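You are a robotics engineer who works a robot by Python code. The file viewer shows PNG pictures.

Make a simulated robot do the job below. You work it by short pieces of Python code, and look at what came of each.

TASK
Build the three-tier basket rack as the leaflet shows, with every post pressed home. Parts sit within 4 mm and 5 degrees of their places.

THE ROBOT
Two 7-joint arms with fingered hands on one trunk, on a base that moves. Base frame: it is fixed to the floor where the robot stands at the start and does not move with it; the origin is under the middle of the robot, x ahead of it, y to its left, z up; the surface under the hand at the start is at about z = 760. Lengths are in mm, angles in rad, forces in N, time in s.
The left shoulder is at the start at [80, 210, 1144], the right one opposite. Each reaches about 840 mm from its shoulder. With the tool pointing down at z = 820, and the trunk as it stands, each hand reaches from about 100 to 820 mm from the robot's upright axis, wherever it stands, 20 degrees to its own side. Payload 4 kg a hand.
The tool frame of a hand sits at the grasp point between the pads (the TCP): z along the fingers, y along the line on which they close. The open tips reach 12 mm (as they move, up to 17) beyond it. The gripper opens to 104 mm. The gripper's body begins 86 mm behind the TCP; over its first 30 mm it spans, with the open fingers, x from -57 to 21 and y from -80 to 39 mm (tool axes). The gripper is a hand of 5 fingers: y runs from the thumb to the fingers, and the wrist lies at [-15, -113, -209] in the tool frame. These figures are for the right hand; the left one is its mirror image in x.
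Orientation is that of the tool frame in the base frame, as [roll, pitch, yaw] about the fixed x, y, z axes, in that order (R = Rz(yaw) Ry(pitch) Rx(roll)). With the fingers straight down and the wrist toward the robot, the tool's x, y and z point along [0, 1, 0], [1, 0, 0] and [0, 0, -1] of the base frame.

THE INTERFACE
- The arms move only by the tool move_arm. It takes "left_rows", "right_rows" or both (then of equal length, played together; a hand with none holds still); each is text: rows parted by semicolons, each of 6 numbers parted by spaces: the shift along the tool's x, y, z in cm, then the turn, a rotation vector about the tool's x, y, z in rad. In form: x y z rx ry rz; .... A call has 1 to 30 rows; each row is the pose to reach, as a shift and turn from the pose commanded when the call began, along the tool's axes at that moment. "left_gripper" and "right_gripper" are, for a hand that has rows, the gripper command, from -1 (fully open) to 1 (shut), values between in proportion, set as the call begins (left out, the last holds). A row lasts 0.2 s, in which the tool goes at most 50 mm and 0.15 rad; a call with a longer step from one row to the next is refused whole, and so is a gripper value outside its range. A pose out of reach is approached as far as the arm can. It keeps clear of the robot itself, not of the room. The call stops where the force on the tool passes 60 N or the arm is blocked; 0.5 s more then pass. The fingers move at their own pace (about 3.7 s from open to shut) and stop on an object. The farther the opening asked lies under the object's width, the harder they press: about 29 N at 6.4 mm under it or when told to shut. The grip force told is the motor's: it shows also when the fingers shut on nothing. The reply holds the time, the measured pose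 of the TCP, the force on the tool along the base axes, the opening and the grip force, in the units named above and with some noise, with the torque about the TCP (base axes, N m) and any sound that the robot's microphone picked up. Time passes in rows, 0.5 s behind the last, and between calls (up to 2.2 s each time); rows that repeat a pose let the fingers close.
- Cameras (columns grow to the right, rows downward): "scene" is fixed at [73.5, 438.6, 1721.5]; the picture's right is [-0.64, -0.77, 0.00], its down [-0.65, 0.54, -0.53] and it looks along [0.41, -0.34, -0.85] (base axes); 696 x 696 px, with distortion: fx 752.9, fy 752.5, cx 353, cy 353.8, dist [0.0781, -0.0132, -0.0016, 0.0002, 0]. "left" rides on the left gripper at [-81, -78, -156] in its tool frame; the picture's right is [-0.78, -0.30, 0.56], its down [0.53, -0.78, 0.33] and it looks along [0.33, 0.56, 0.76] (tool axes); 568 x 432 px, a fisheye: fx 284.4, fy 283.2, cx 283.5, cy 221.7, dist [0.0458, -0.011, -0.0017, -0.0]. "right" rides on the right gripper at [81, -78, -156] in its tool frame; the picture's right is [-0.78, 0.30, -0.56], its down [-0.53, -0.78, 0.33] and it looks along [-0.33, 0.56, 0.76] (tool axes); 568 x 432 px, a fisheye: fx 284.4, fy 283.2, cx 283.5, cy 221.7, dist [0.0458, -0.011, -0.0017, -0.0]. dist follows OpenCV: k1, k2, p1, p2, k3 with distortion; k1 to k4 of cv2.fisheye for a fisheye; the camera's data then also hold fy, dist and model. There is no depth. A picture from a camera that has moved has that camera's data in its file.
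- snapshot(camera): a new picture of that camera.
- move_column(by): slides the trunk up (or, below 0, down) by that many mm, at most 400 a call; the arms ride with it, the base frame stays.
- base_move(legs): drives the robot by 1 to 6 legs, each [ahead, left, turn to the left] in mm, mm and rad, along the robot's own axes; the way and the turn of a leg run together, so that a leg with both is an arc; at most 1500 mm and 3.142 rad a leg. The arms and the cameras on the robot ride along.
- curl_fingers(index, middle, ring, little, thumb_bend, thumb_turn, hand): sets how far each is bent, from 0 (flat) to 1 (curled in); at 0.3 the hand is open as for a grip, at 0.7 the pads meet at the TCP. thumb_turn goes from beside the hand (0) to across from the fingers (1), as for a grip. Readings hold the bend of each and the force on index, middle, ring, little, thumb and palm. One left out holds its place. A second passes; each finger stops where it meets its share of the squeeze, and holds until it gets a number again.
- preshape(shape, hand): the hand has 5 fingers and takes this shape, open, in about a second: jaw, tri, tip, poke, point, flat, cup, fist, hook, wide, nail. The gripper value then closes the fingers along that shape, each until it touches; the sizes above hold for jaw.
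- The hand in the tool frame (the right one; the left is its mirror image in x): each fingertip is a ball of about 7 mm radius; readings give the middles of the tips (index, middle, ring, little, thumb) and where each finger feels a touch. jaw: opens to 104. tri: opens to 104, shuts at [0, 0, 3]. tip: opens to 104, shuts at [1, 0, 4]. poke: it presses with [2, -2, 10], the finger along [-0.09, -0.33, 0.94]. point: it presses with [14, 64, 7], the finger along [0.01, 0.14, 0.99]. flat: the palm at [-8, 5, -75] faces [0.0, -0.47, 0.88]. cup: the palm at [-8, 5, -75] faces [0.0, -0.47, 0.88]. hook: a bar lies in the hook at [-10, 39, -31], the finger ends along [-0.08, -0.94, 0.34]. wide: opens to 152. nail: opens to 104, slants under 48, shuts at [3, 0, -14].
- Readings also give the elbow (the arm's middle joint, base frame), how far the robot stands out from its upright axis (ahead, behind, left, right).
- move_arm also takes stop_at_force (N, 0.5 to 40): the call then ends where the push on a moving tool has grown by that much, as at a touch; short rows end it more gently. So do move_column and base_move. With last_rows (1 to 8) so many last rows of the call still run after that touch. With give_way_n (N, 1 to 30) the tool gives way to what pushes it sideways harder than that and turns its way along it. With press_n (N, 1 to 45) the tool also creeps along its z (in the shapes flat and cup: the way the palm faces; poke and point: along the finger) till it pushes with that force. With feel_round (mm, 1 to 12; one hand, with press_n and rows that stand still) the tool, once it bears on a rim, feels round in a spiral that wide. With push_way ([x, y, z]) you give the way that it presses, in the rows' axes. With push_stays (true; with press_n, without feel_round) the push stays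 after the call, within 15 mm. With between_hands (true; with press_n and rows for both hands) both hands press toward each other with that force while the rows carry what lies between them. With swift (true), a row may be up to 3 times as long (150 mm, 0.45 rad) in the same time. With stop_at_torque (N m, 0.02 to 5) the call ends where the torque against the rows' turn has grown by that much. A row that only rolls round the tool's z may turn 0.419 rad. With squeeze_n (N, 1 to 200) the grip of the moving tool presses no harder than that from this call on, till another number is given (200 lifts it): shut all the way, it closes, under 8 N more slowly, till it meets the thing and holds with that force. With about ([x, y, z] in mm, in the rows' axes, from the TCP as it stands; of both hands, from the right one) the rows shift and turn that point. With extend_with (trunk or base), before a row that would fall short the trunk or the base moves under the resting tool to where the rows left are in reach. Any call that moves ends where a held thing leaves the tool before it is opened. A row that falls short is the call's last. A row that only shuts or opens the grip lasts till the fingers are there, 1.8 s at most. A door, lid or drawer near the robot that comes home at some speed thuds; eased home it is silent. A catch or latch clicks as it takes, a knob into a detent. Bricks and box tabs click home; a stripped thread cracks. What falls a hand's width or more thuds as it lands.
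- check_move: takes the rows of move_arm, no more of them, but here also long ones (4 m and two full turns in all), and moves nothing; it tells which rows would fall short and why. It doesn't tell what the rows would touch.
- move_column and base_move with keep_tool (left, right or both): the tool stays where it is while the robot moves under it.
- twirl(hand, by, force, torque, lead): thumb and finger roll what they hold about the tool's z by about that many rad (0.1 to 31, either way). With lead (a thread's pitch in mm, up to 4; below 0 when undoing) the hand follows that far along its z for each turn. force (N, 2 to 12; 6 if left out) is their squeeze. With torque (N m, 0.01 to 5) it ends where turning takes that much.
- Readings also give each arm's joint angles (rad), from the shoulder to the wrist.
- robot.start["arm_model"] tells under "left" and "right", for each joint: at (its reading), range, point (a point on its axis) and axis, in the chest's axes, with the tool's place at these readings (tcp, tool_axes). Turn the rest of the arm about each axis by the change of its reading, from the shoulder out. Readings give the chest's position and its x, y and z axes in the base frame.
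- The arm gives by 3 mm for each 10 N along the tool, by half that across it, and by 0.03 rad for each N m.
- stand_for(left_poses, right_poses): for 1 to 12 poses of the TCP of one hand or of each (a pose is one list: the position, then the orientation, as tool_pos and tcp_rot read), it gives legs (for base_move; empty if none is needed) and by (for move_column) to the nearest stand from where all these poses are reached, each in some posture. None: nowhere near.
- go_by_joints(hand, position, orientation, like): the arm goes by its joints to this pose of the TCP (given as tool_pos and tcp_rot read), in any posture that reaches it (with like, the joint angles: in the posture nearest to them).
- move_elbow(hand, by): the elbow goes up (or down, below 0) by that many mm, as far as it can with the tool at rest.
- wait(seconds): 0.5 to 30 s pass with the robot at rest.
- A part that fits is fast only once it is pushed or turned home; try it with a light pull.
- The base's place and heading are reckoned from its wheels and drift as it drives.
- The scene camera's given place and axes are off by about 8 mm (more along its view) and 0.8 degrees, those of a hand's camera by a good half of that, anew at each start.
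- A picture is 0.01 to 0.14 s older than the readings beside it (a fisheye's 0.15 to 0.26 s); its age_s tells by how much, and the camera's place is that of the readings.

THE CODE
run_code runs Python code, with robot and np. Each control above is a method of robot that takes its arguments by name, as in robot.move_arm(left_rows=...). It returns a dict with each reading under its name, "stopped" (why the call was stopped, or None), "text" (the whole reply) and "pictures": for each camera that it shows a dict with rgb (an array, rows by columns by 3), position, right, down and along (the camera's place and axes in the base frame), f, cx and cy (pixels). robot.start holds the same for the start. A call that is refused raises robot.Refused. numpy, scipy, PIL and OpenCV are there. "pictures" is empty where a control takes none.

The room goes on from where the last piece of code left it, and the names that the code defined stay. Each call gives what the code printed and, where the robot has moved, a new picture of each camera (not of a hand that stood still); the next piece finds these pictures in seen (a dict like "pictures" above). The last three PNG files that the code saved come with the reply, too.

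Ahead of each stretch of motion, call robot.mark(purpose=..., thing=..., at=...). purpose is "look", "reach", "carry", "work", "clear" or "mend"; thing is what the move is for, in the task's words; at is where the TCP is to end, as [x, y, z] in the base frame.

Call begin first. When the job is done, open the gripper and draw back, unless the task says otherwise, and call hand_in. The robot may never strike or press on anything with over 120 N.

Request:
begin()

```text
The code runs in /workdir/runs/start0.
time: 0.0
left_tool_pos: [392.6, 443.9, 1039.0]
left_tcp_rot: [-3.141, 0.0, 1.572]
left_force: [0.3, 0.5, -0.4]
left_moment: [0.0, -0.02, 0.01]
left_width: 103.8
left_gripper_force: 0.2
left_shape: jaw
left_bend: [0.3, 0.3, 0.3, 0.3, 0.3, 0.97]
left_finger forces: [0.0, 0.1, 0.0, 0.1, 0.1, 0.0]
left_fingertips: [[-5.9, 58.5, 2.2], [11.1, 59.0, 3.3], [27.6, 59.7, 0.1], [42.9, 57.1, -19.1], [-0.5, -59.0, 1.1]]
left_joint angles: [1.278, 1.049, -0.454, 1.831, 1.044, -2.007, -0.086]
left_elbow: [145.3, 453.6, 977.7]
right_tool_pos: [495.0, -6.0, 1018.6]
right_tcp_rot: [-3.14, 0.001, 1.571]
right_force: [-1.2, 0.1, 0.2]
right_moment: [0.0, 0.01, 0.02]
right_width: 103.5
right_gripper_force: 0.0
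right_shape: jaw
right_bend: [0.3, 0.3, 0.3, 0.3, 0.3, 0.97]
right_finger forces: [0.0, 0.1, 0.0, 0.1, 0.0, 0.0]
right_fingertips: [[5.9, 57.7, 2.7], [-10.4, 58.8, 3.7], [-27.9, 58.9, -0.4], [-43.2, 56.9, -18.6], [-0.1, -59.7, 2.1]]
right_joint angles: [0.087, 1.234, -0.887, 1.719, 0.538, -2.014, 0.995]
right_elbow: [356.5, -249.6, 1031.0]
trunk travel left (down, up): [-519.0, 321.0]
robot x, y, heading: [1.2, -0.2, -0.007]
stands out: [570.0, 270.0, 525.0, 314.0]
chest position: [2.5, 1.4, 1144.2]
chest axes: [[1.0, 0.0, -0.0024], [0.0, 1.0, -0.0012], [0.0024, 0.0012, 1.0]]
at 0 s; pictures: scene, right, left
```

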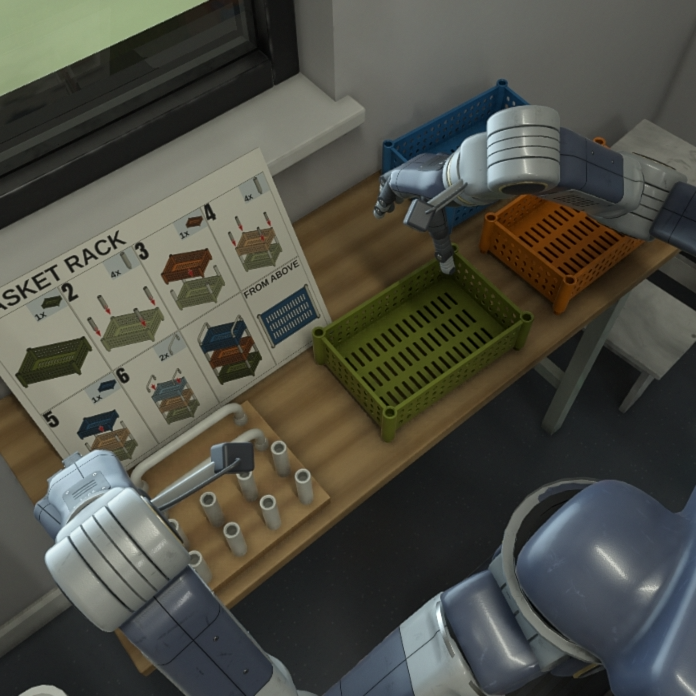

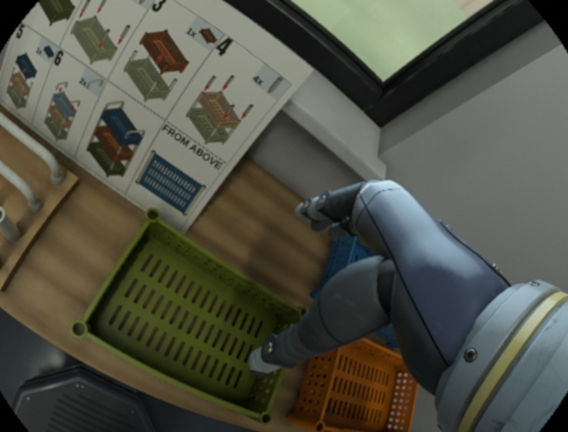

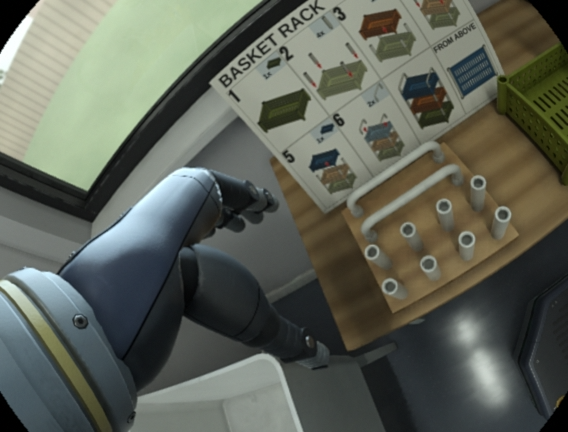

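```python
import cv2, os
from PIL import Image
S=robot.start
print(S.keys())
for k,p in S['pictures'].items():
    print(k,{a:(b if a!='rgb' else b.shape) for a,b in p.items()})
print(S['arm_model'])
def crop(p,box,s=4,name='c.png'):
    im=p['rgb'] if isinstance(p,dict) else p
    x0,y0,x1,y1=box
    c=cv2.resize(np.ascontiguousarray(im[y0:y1,x0:x1]),None,fx=s,fy=s,interpolation=cv2.INTER_CUBIC)
    Image.fromarray(c).save(name)
crop(S['pictures']['scene'],(0,140,340,480),4,'a.png')
crop(S['pictures']['right'],(0,0,320,240),4,'b.png')
crop(S['pictures']['left'],(200,0,540,330),4,'c.png')
```

```text
dict_keys(['stopped', 'text', 'time', 'left_tool_pos', 'left_tcp_rot', 'left_force', 'left_moment', 'left_width', 'left_gripper_force', 'left_shape', 'left_bend', 'left_finger forces', 'left_fingertips', 'left_joint angles', 'left_elbow', 'right_tool_pos', 'right_tcp_rot', 'right_force', 'right_moment', 'right_width', 'right_gripper_force', 'right_shape', 'right_bend', 'right_finger forces', 'right_fingertips', 'right_joint angles', 'right_elbow', 'trunk travel left (down, up)', 'robot x, y, heading', 'stands out', 'chest position', 'chest axes', 'pictures', 'arm_model'])
scene {'position': array([  73.5,  438.6, 1721.5]), 'right': array([-0.6381, -0.7699,  0.    ]), 'down': array([-0.6514,  0.5399, -0.533 ]), 'along': array([ 0.4104, -0.3401, -0.8461]), 'f': 752.9, 'cx': 353.0, 'cy': 353.8, 'fy': 752.5, 'dist': array([ 0.0781, -0.0132, -0.0016,  0.0002,  0.    ]), 'model': 'radial', 'age_s': 0.05, 'rgb': (696, 696, 3)}
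right {'position': array([ 414.8,   76. , 1174.9]), 'right': array([ 0.2968, -0.7759,  0.5567]), 'down': array([-0.7787, -0.534 , -0.3293]), 'along': array([ 0.5527, -0.3358, -0.7627]), 'f': 284.4, 'cx': 283.5, 'cy': 221.7, 'fy': 283.2, 'dist': array([ 0.0458, -0.011 , -0.0017, -0.    ]), 'model': 'fisheye', 'age_s': 0.232, 'rgb': (432, 568, 3)}
left {'position': array([ 315.1,  364.4, 1194.7]), 'right': array([-0.2967, -0.777 , -0.5551]), 'down': array([-0.7776,  0.534 , -0.3318]), 'along': array([ 0.5543,  0.3332, -0.7627]), 'f': 284.4, 'cx': 283.5, 'cy': 221.7, 'fy': 283.2, 'dist': array([ 0.0458, -0.011 , -0.0017, -0.    ]), 'model': 'fisheye', 'age_s': 0.229, 'rgb': (432, 568, 3)}
{'left': {'at': [1.27688, 1.04912, -0.45413, 1.8312, 1.04388, -2.00626, -0.08604], 'range': [[-1.8675, 1.8675], [-1.15192, 2.16421], [-2.56563, 2.56563], [0.03491, 2.56563], [-2.86234, 2.86234], [-2.00713, 2.00713], [-3.00197, 3.00197]], 'point': [[77.1, 208.5, 70.5], [77.2, 208.6, 0.5], [99.9, 283.3, -44.2], [142.0, 451.7, -164.1], [178.9, 441.4, -73.8], [273.6, 457.1, 106.2], [315.9, 457.2, 50.4]], 'axis': [[-0.0024, -0.0012, 1.0], [0.9571, -0.2897, 0.002], [-0.2523, -0.8304, 0.4968], [0.7977, -0.4691, -0.379], [-0.4643, -0.0767, -0.8824], [0.0685, -0.9964, 0.0506], [-0.6048, -0.0012, 0.7964]], 'slides': [False, False, False, False, False, False, False], 'tcp': [387.8, 442.4, -102.6], 'tool_axes': [[-0.0001, 1.0, 0.0014], [1.0, 0.0001, 0.0037], [0.0037, 0.0014, -1.0]]}, 'right': {'at': [0.08674, 1.23412, -0.8861, 1.71897, 0.53809, -2.01446, 0.99484], 'range': [[-1.8675, 1.8675], [-1.15192, 2.16421], [-2.56563, 2.56563], [0.03491, 2.56563], [-2.86234, 2.86234], [-2.00713, 2.00713], [-3.00197, 3.00197]], 'point': [[77.1, -211.5, 70.0], [77.2, -211.4, 0.0], [161.9, -218.8, -29.5], [354.1, -250.9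, -110.4], [347.3, -178.9, -44.2], [374.2, -24.5, 86.4], [416.6, -24.4, 30.7]], 'axis': [[0.0024, 0.0012, -1.0], [-0.0867, -0.9962, -0.0015], [0.9411, -0.0814, -0.3282], [0.1984, -0.6531, 0.7308], [0.1319, 0.7566, 0.6404], [0.6681, -0.5452, 0.5065], [0.6048, 0.0014, -0.7963]], 'slides': [False, False, False, False, False, False, False], 'tcp': [488.5, -9.2, -122.3], 'tool_axes': [[-0.0003, 1.0, 0.0015], [1.0, 0.0003, 0.0038], [0.0038, 0.0015, -1.0]]}}
at 0 s; pictures: a.png, b.png, c.png
```

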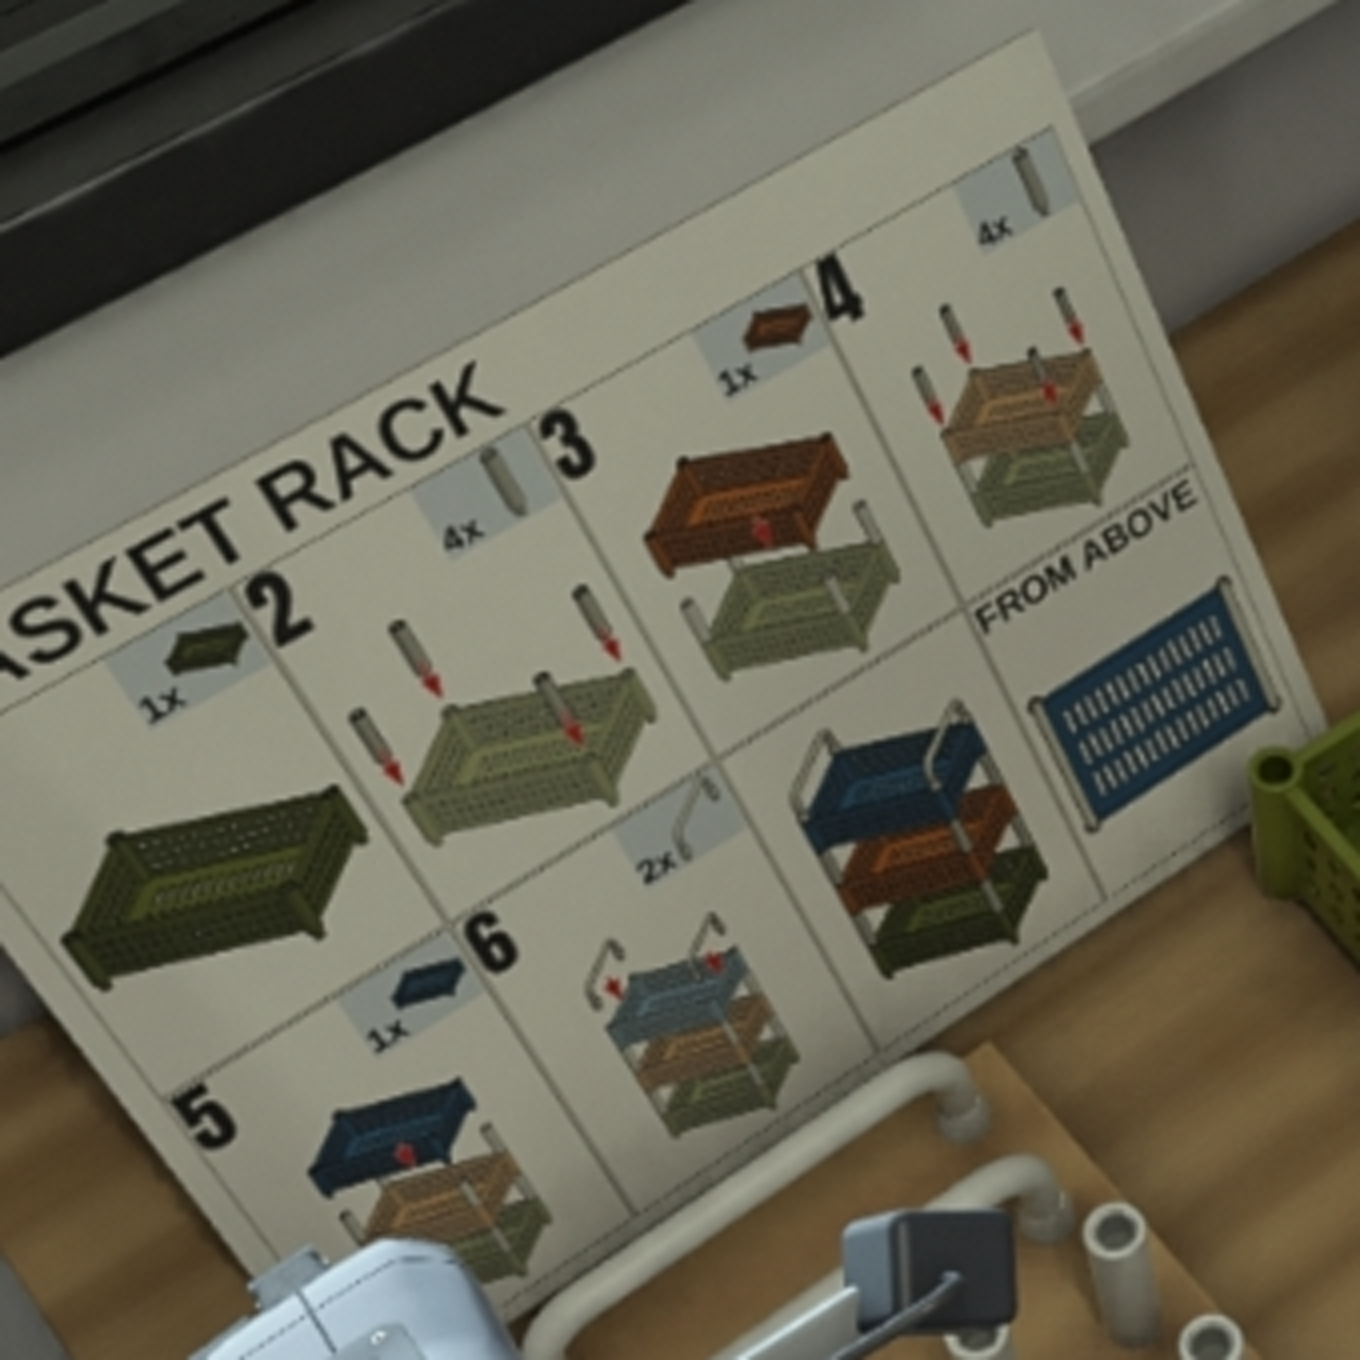

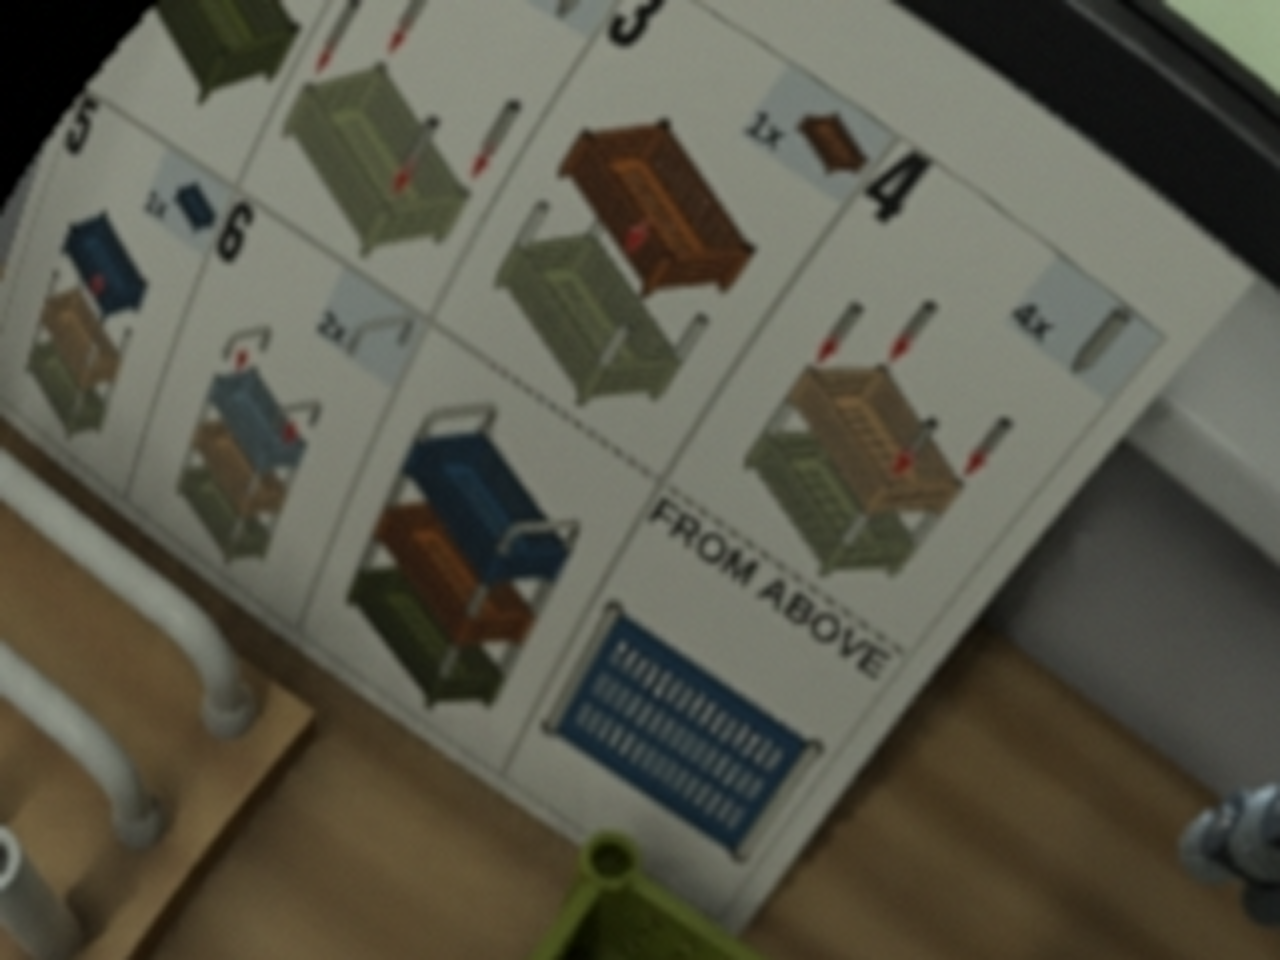

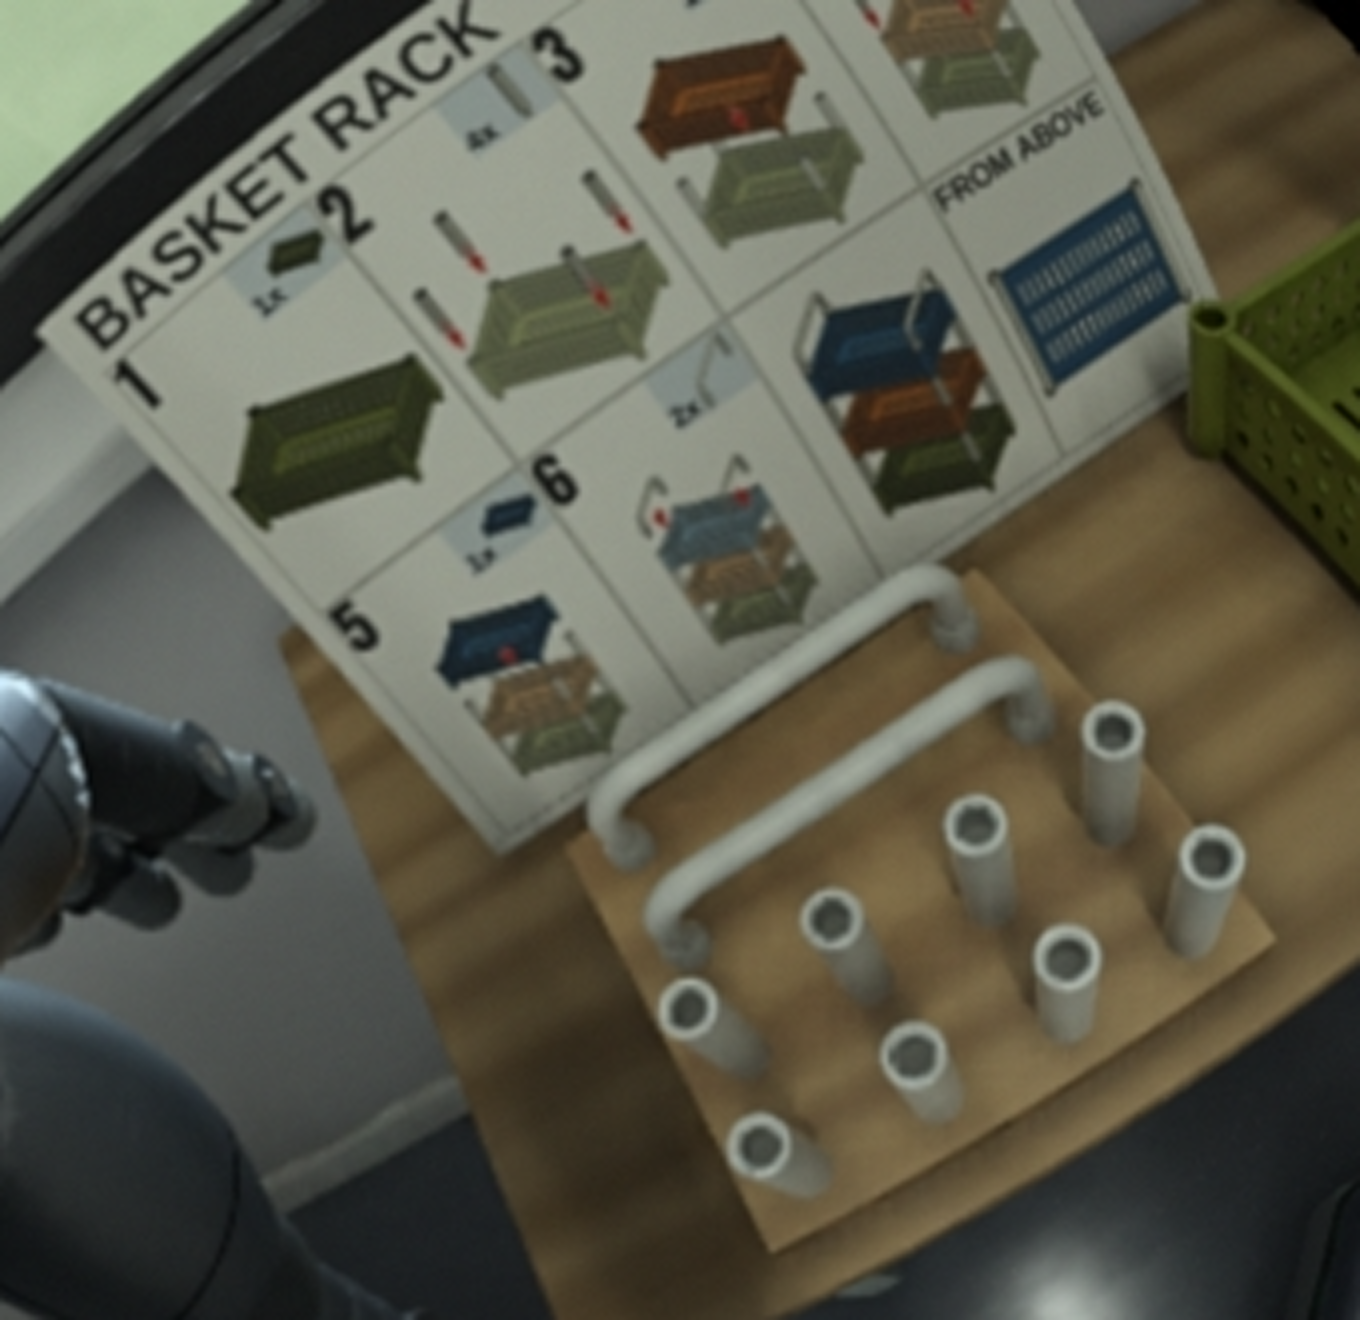

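```python
r=robot.snapshot(camera='scene')
print(r.keys(), r['text'])
def snap(cam,n=1):
    ps=[]
    for i in range(n):
        r=robot.snapshot(camera=cam)
        ps.append(r['pictures'][cam])
    p=dict(ps[-1])
    p['rgb']=np.clip(np.mean([q['rgb'].astype(float) for q in ps],0)+0.5,0,255).astype(np.uint8)
    for k in ['position','right','down','along']:
        p[k]=np.mean([q[k] for q in ps],0)
    return p
sc0=snap('scene',6); l0=snap('left',6); r0=snap('right',6)
r=robot.snapshot(camera='scene'); print(r['text'])
crop(sc0,(300,220,560,460),5,'a.png')
crop(sc0,(360,60,696,330),4,'b.png')
crop(sc0,(120,380,350,610),5,'c.png')
```

```text
dict_keys(['stopped', 'text', 'taken', 'pictures']) taken
taken
at 0 s; pictures: a.png, b.png, c.png
```

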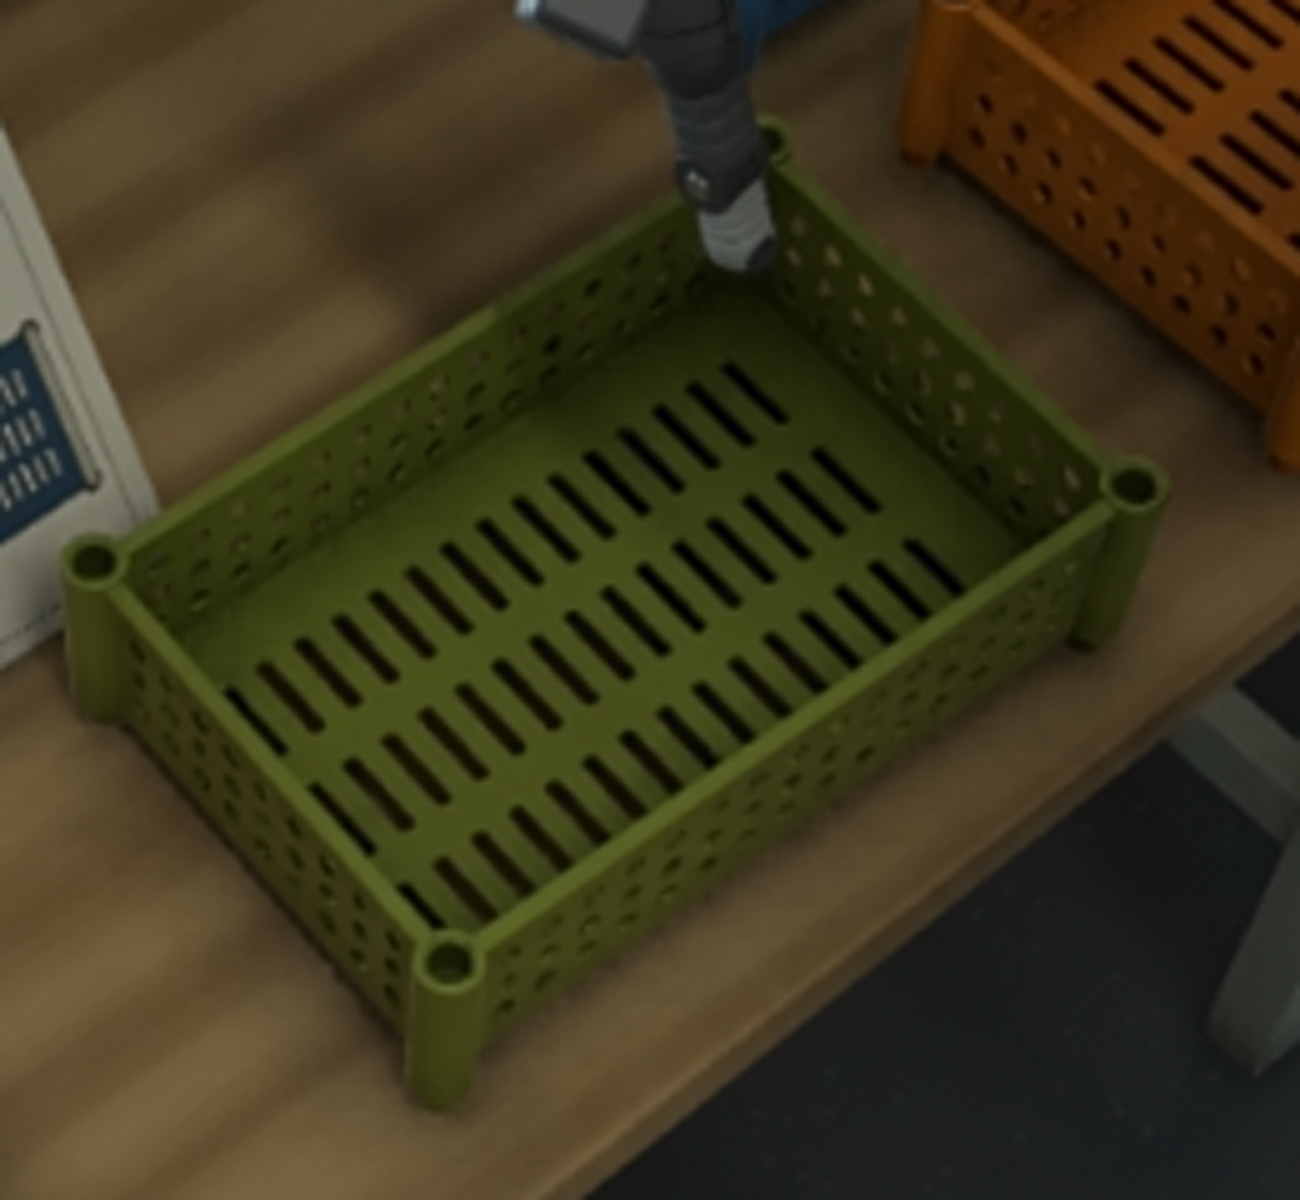

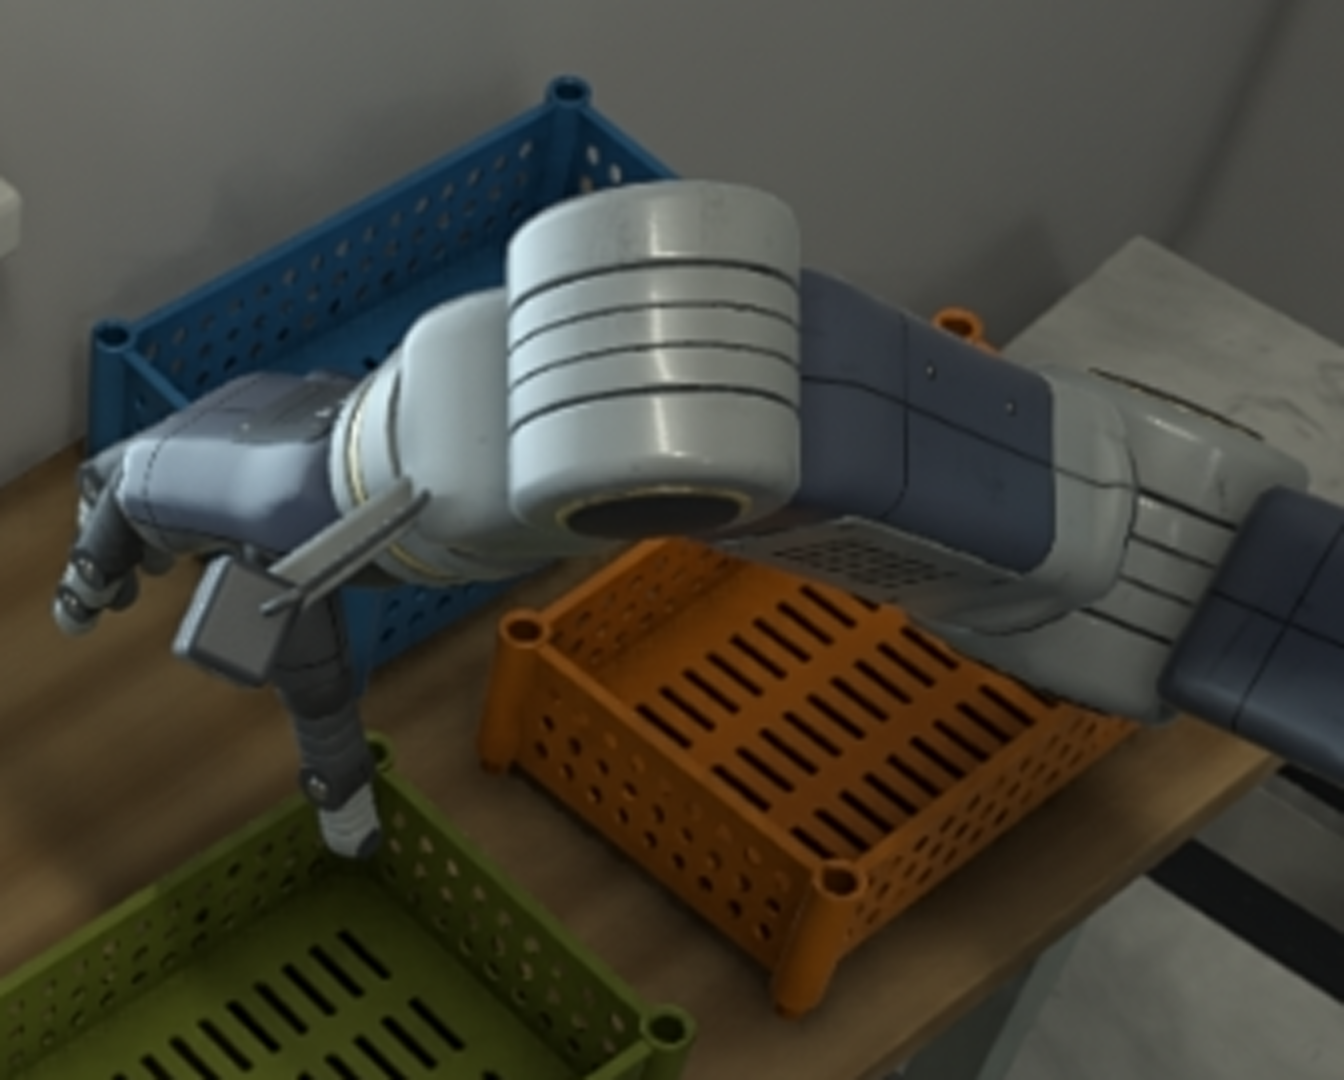

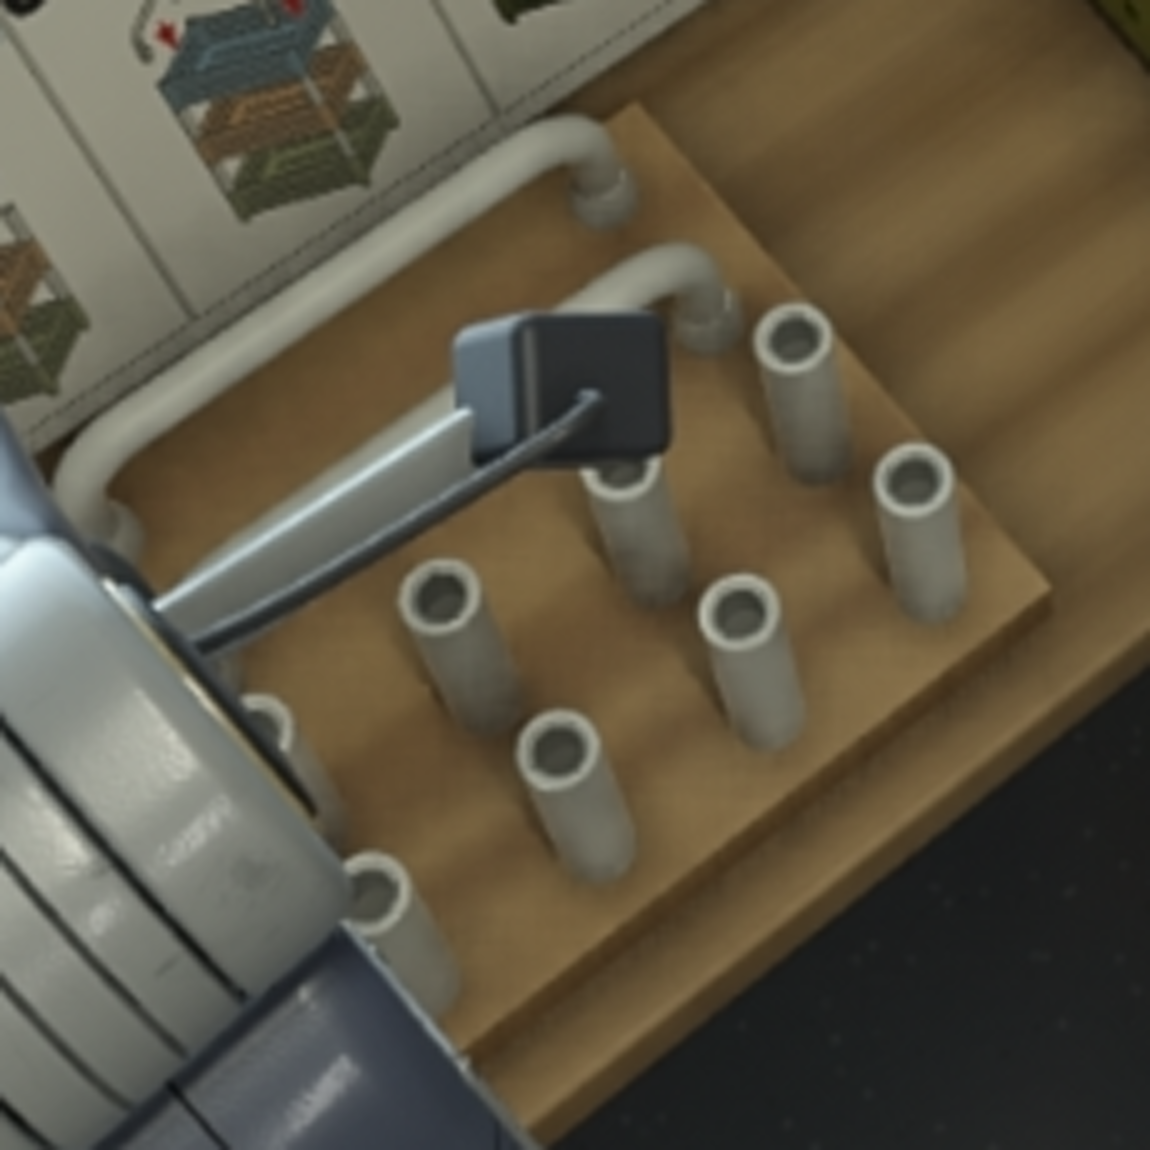

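```python
from scipy.spatial.transform import Rotation as Rot
from scipy.optimize import least_squares
np.set_printoptions(precision=2,suppress=True,linewidth=160)
def camR(p):
    R=np.array([p['right'],p['down'],p['along']]).T
    u,s,vt=np.linalg.svd(R); return u@vt
def Kmat(p): return np.array([[p['f'],0,p['cx']],[0,p['fy'],p['cy']],[0,0,1.]])
def proj(p,X):
    X=np.atleast_2d(np.array(X,float)); c=(X-p['position'])@camR(p)
    d=p['dist']
    if p['model']=='fisheye':
        r=np.hypot(c[:,0],c[:,1]); th=np.arctan2(r,c[:,2])
        td=th*(1+d[0]*th**2+d[1]*th**4+d[2]*th**6+d[3]*th**8)
        x=td*c[:,0]/np.maximum(r,1e-9); y=td*c[:,1]/np.maximum(r,1e-9)
    else:
        a=c[:,0]/c[:,2]; b=c[:,1]/c[:,2]; r2=a*a+b*b
        k=1+d[0]*r2+d[1]*r2**2+d[4]*r2**3
        x=a*k+2*d[2]*a*b+d[3]*(r2+2*a*a); y=b*k+d[2]*(r2+2*b*b)+2*d[3]*a*b
    return np.c_[p['f']*x+p['cx'],p['fy']*y+p['cy']]
def ray(p,uv):
    uv=np.array(uv,float).reshape(-1,1,2)
    if p['model']=='fisheye': n=cv2.fisheye.undistortPoints(uv,Kmat(p),np.array(p['dist'],float))
    else: n=cv2.undistortPoints(uv,Kmat(p),np.array(p['dist'],float))
    n=n.reshape(-1,2); v=np.c_[n,np.ones(len(n))]@camR(p).T
    v/=np.linalg.norm(v,axis=1)[:,None]
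    return v if len(v)>1 else v[0]
def atz(p,uv,z):
    v=ray(p,uv); o=p['position']
    if v.ndim==1: return o+v*(z-o[2])/v[2]
    return o+v*((z-o[2])/v[:,2])[:,None]
def tri(obs):
    A=np.zeros((3,3)); b=np.zeros(3)
    for p,uv in obs:
        v=ray(p,uv); M=np.eye(3)-np.outer(v,v); A+=M; b+=M@p['position']
    X=np.linalg.solve(A,b)
    return X,[ (proj(p,X)[0]-uv).round(1) for p,uv in obs]
def un(box,s,xy): return np.array([box[0]+(xy[0]+.5)/s-.5, box[1]+(xy[1]+.5)/s-.5])
crop(r0,(50,190,330,432),5,'a.png')
crop(l0,(330,50,568,330),5,'b.png')
crop(r0,(260,200,460,432),5,'c.png')
```

```text
at 0 s; pictures: a.png, b.png, c.png
```

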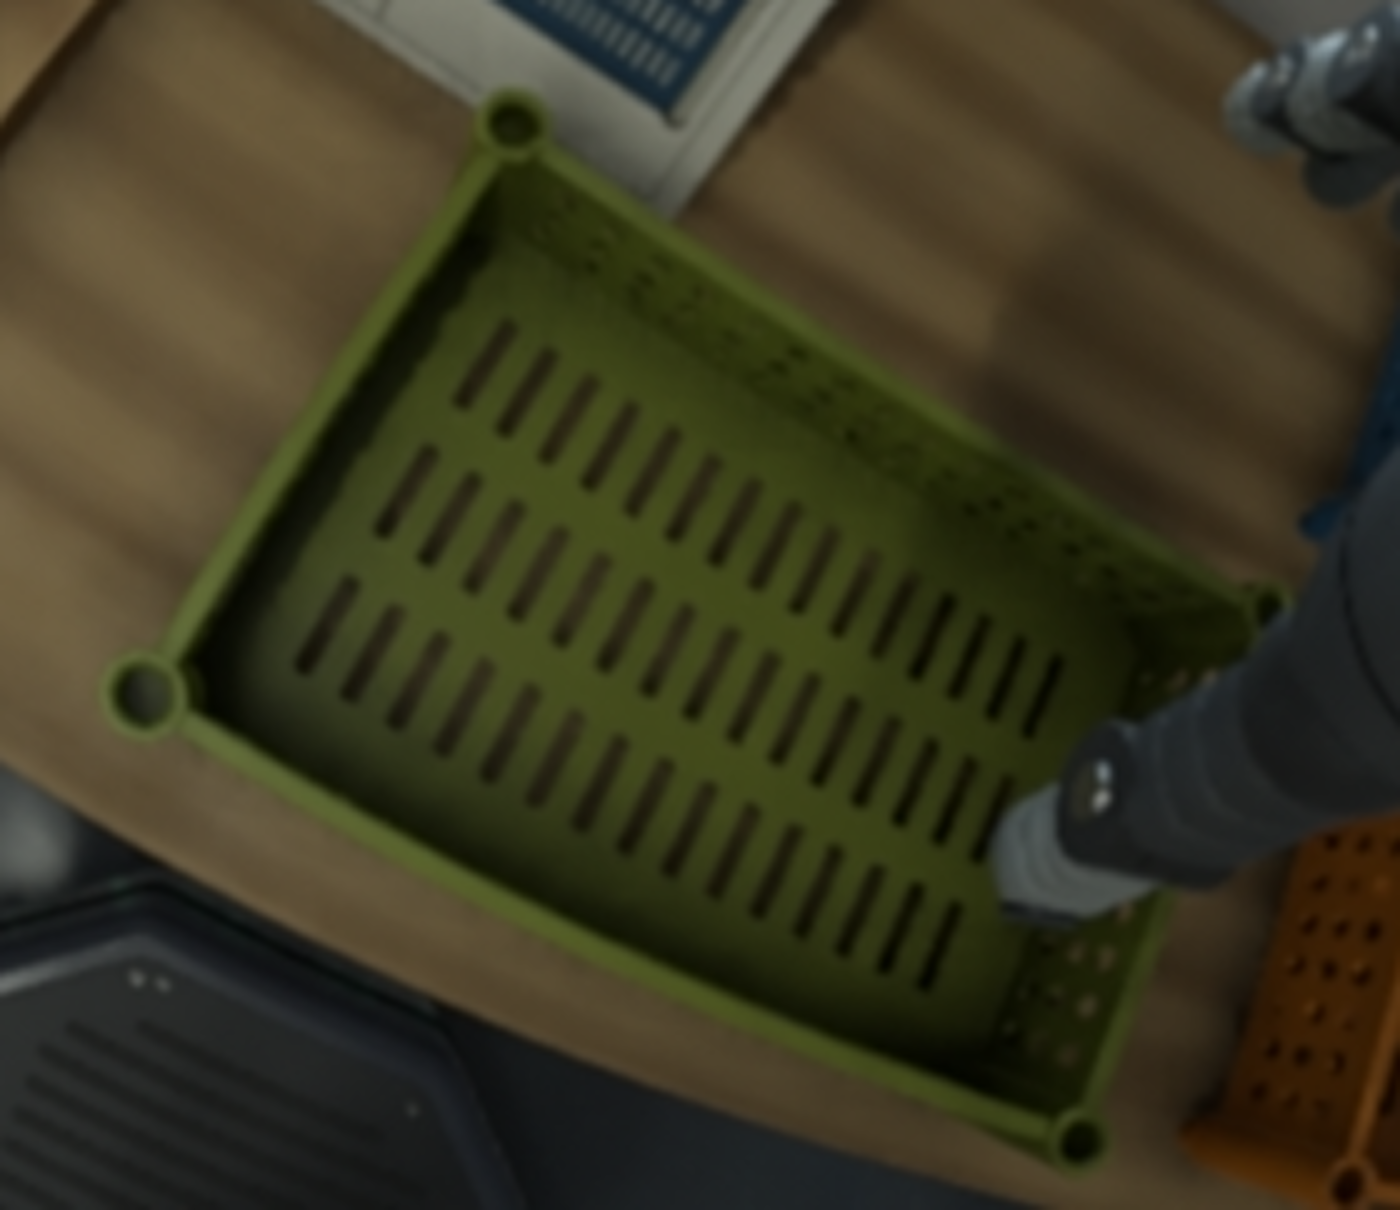

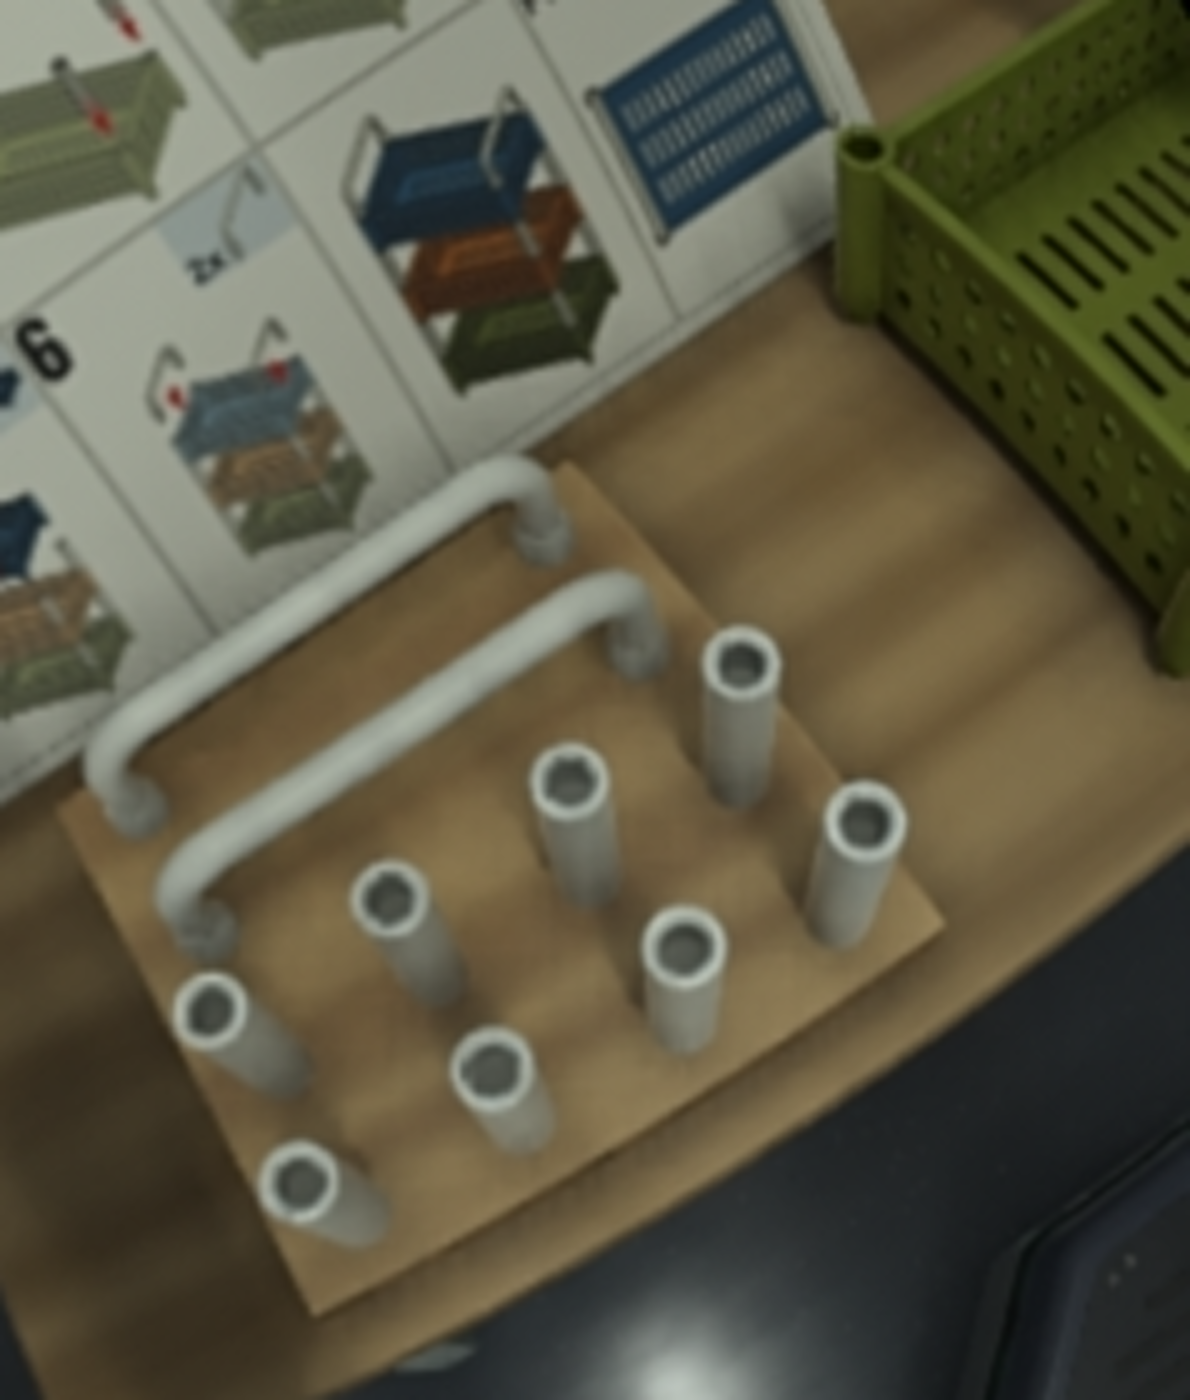

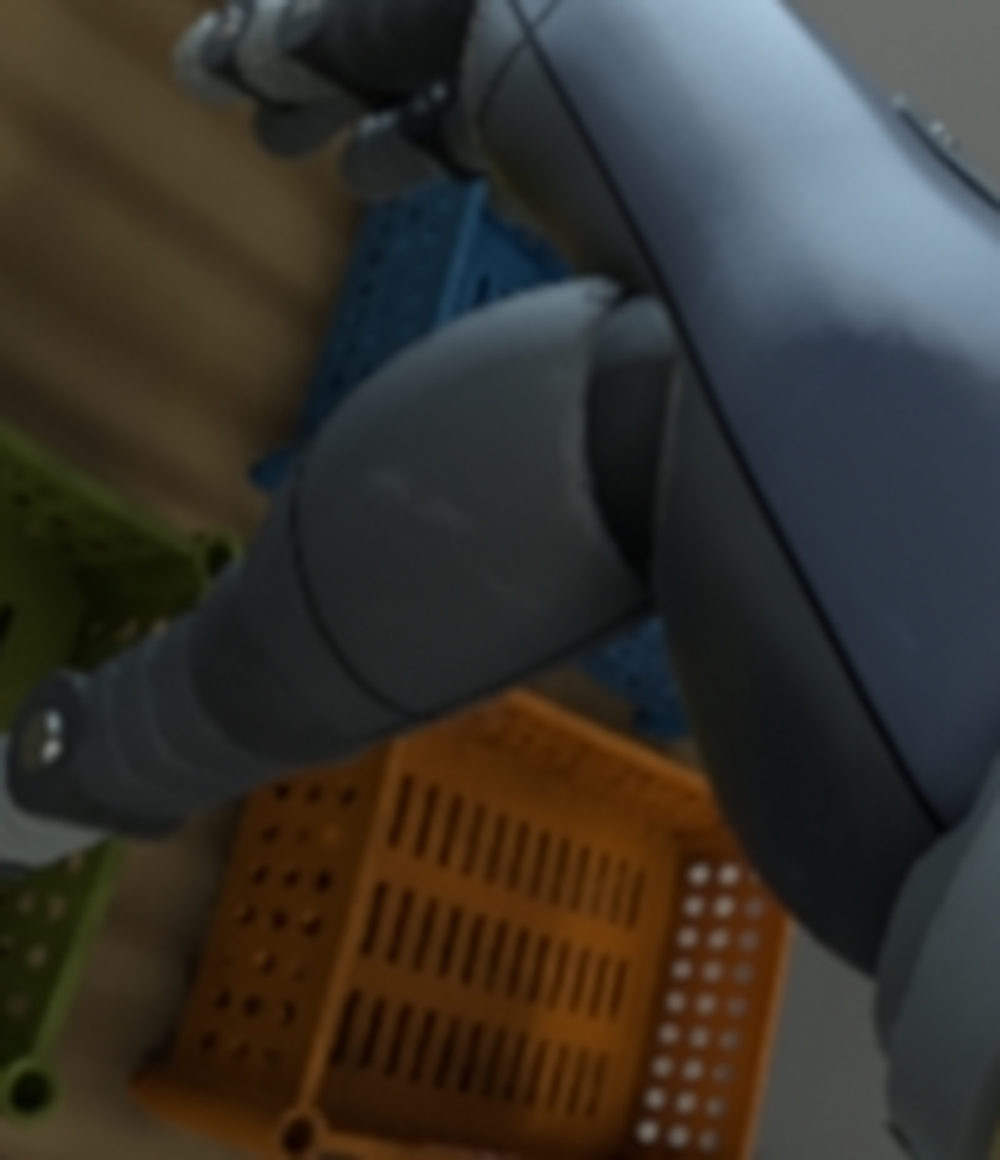

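```python
bs=(300,220,560,460); br=(50,190,330,432); bl=(330,50,568,330); bp=(120,380,350,610); bo=(360,60,696,330)
obs={
'gFL':[(sc0,un(bs,5,(94,561))),(r0,un(br,5,(513,123))),(l0,un(bl,5,(865,147)))],
'gNL':[(sc0,un(bs,5,(450,962))),(r0,un(br,5,(145,695)))],
'gNR':[(sc0,un(bs,5,(1134,486))),(r0,un(br,5,(1079,1139)))],
'gFR':[(sc0,un(bs,5,(765,141))),(r0,un(br,5,(1267,604)))],
'p_f0':[(sc0,un(bp,5,(794,339))),(l0,un(bl,5,(741,663)))],
'p_f1':[(sc0,un(bp,5,(621,464))),(l0,un(bl,5,(570,781)))],
'p_f2':[(sc0,un(bp,5,(440,596))),(l0,un(bl,5,(390,899)))],
'p_n0':[(sc0,un(bp,5,(914,480))),(l0,un(bl,5,(865,822)))],
'p_n1':[(sc0,un(bp,5,(740,612))),(l0,un(bl,5,(684,947)))],
'p_n2':[(sc0,un(bp,5,(558,748))),(l0,un(bl,5,(492,1068)))],
'p_n3':[(sc0,un(bp,5,(370,892))),(l0,un(bl,5,(299,1182)))],
'bNR':[(sc0,un(bp,5,(1050,587))),(l0,un(bl,5,(945,923)))],
'bFR':[(sc0,un(bp,5,(637,101))),(l0,un(bl,5,(568,461)))],
'bNL':[(sc0,un(bp,5,(450,1065))),(l0,un(bl,5,(315,1318)))],
'oNL':[(sc0,un(bo,4,(840,880))),(r0,un(br,5,(1350,1184)))],
}
for k,o in obs.items():
    X,e=tri(o); print(k,X,e)
for nm,uv in [('oFL',(524,628)),('oFR',(957,323)),('oNL',(840,880)),('bFL',(113,335)),('bFR',(568,90))]:
    print(nm,atz(sc0,un(bo,4,uv),845))
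for uv in [(143,675),(330,510),(500,385),(675,255),(380,172),(0,395)]:
    print(uv,atz(sc0,uv,760))
```

```text
gFL [558.49  97.55 840.43] [array([1.3, 0.4]), array([ 0.7, -3.3]), array([1.1, 1.2])]
gNL [397.47 104.01 842.33] [array([2.1, 0.2]), array([-0.7, -2.6])]
gNR [ 385.68 -134.55  856.6 ] [array([ 0.2, -0.2]), array([-0.3, -0.1])]
gFR [ 531.12 -127.71  876.  ] [array([-0.3,  0.4]), array([0.5, 0.1])]
p_f0 [452.49 248.52 839.53] [array([0.1, 0.4]), array([-0.1, -0.4])]
p_f1 [448.56 304.9  848.95] [array([-0.6,  0.9]), array([ 0.6, -0.9])]
p_f2 [431.66 361.11 889.98] [array([-0.3, -0.1]), array([0.3, 0.2])]
p_n0 [397.05 251.97 852.19] [array([-0.2,  1. ]), array([ 0.3, -1. ])]
p_n1 [394.2  307.   861.04] [array([-0.9,  0.9]), array([ 1. , -0.8])]
p_n2 [390.28 360.11 874.53] [array([-1. ,  0.1]), array([1., 0.])]
p_n3 [390.13 410.84 873.94] [array([-0.7, -0.2]), array([0.6, 0.3])]
bNR [376.39 227.88 783.35] [array([-0.3,  0.8]), array([ 0.3, -0.7])]
bFR [575.74 222.55 764.57] [array([-0.7, -0.2]), array([0.6, 0.2])]
bNL [359.9  421.55 847.82] [array([-6. , -1.3]), array([5.3, 2.1])]
oNL [ 390.66 -227.26  857.  ] [array([-0.3,  0.7]), array([ 0.8, -0. ])]
oFL [ 555.79 -237.12  845.  ]
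oFR [ 559.9  -489.86  845.  ]
oNL [ 395.62 -237.79  845.  ]
bFL [ 778.9 -221.   845. ]
bFR [ 765.17 -472.31  845.  ]
(143, 675) [353.7  526.44 760.  ]
(330, 510) [369.99 232.68 760.  ]
(500, 385) [360.58 -79.3  760.  ]
(675, 255) [ 352.62 -469.41  760.  ]
(380, 172) [ 802.1  -227.26  760.  ]
(0, 395) [809.29 487.54 760.  ]
at 0 s; pictures: none, as the robot has not moved
```

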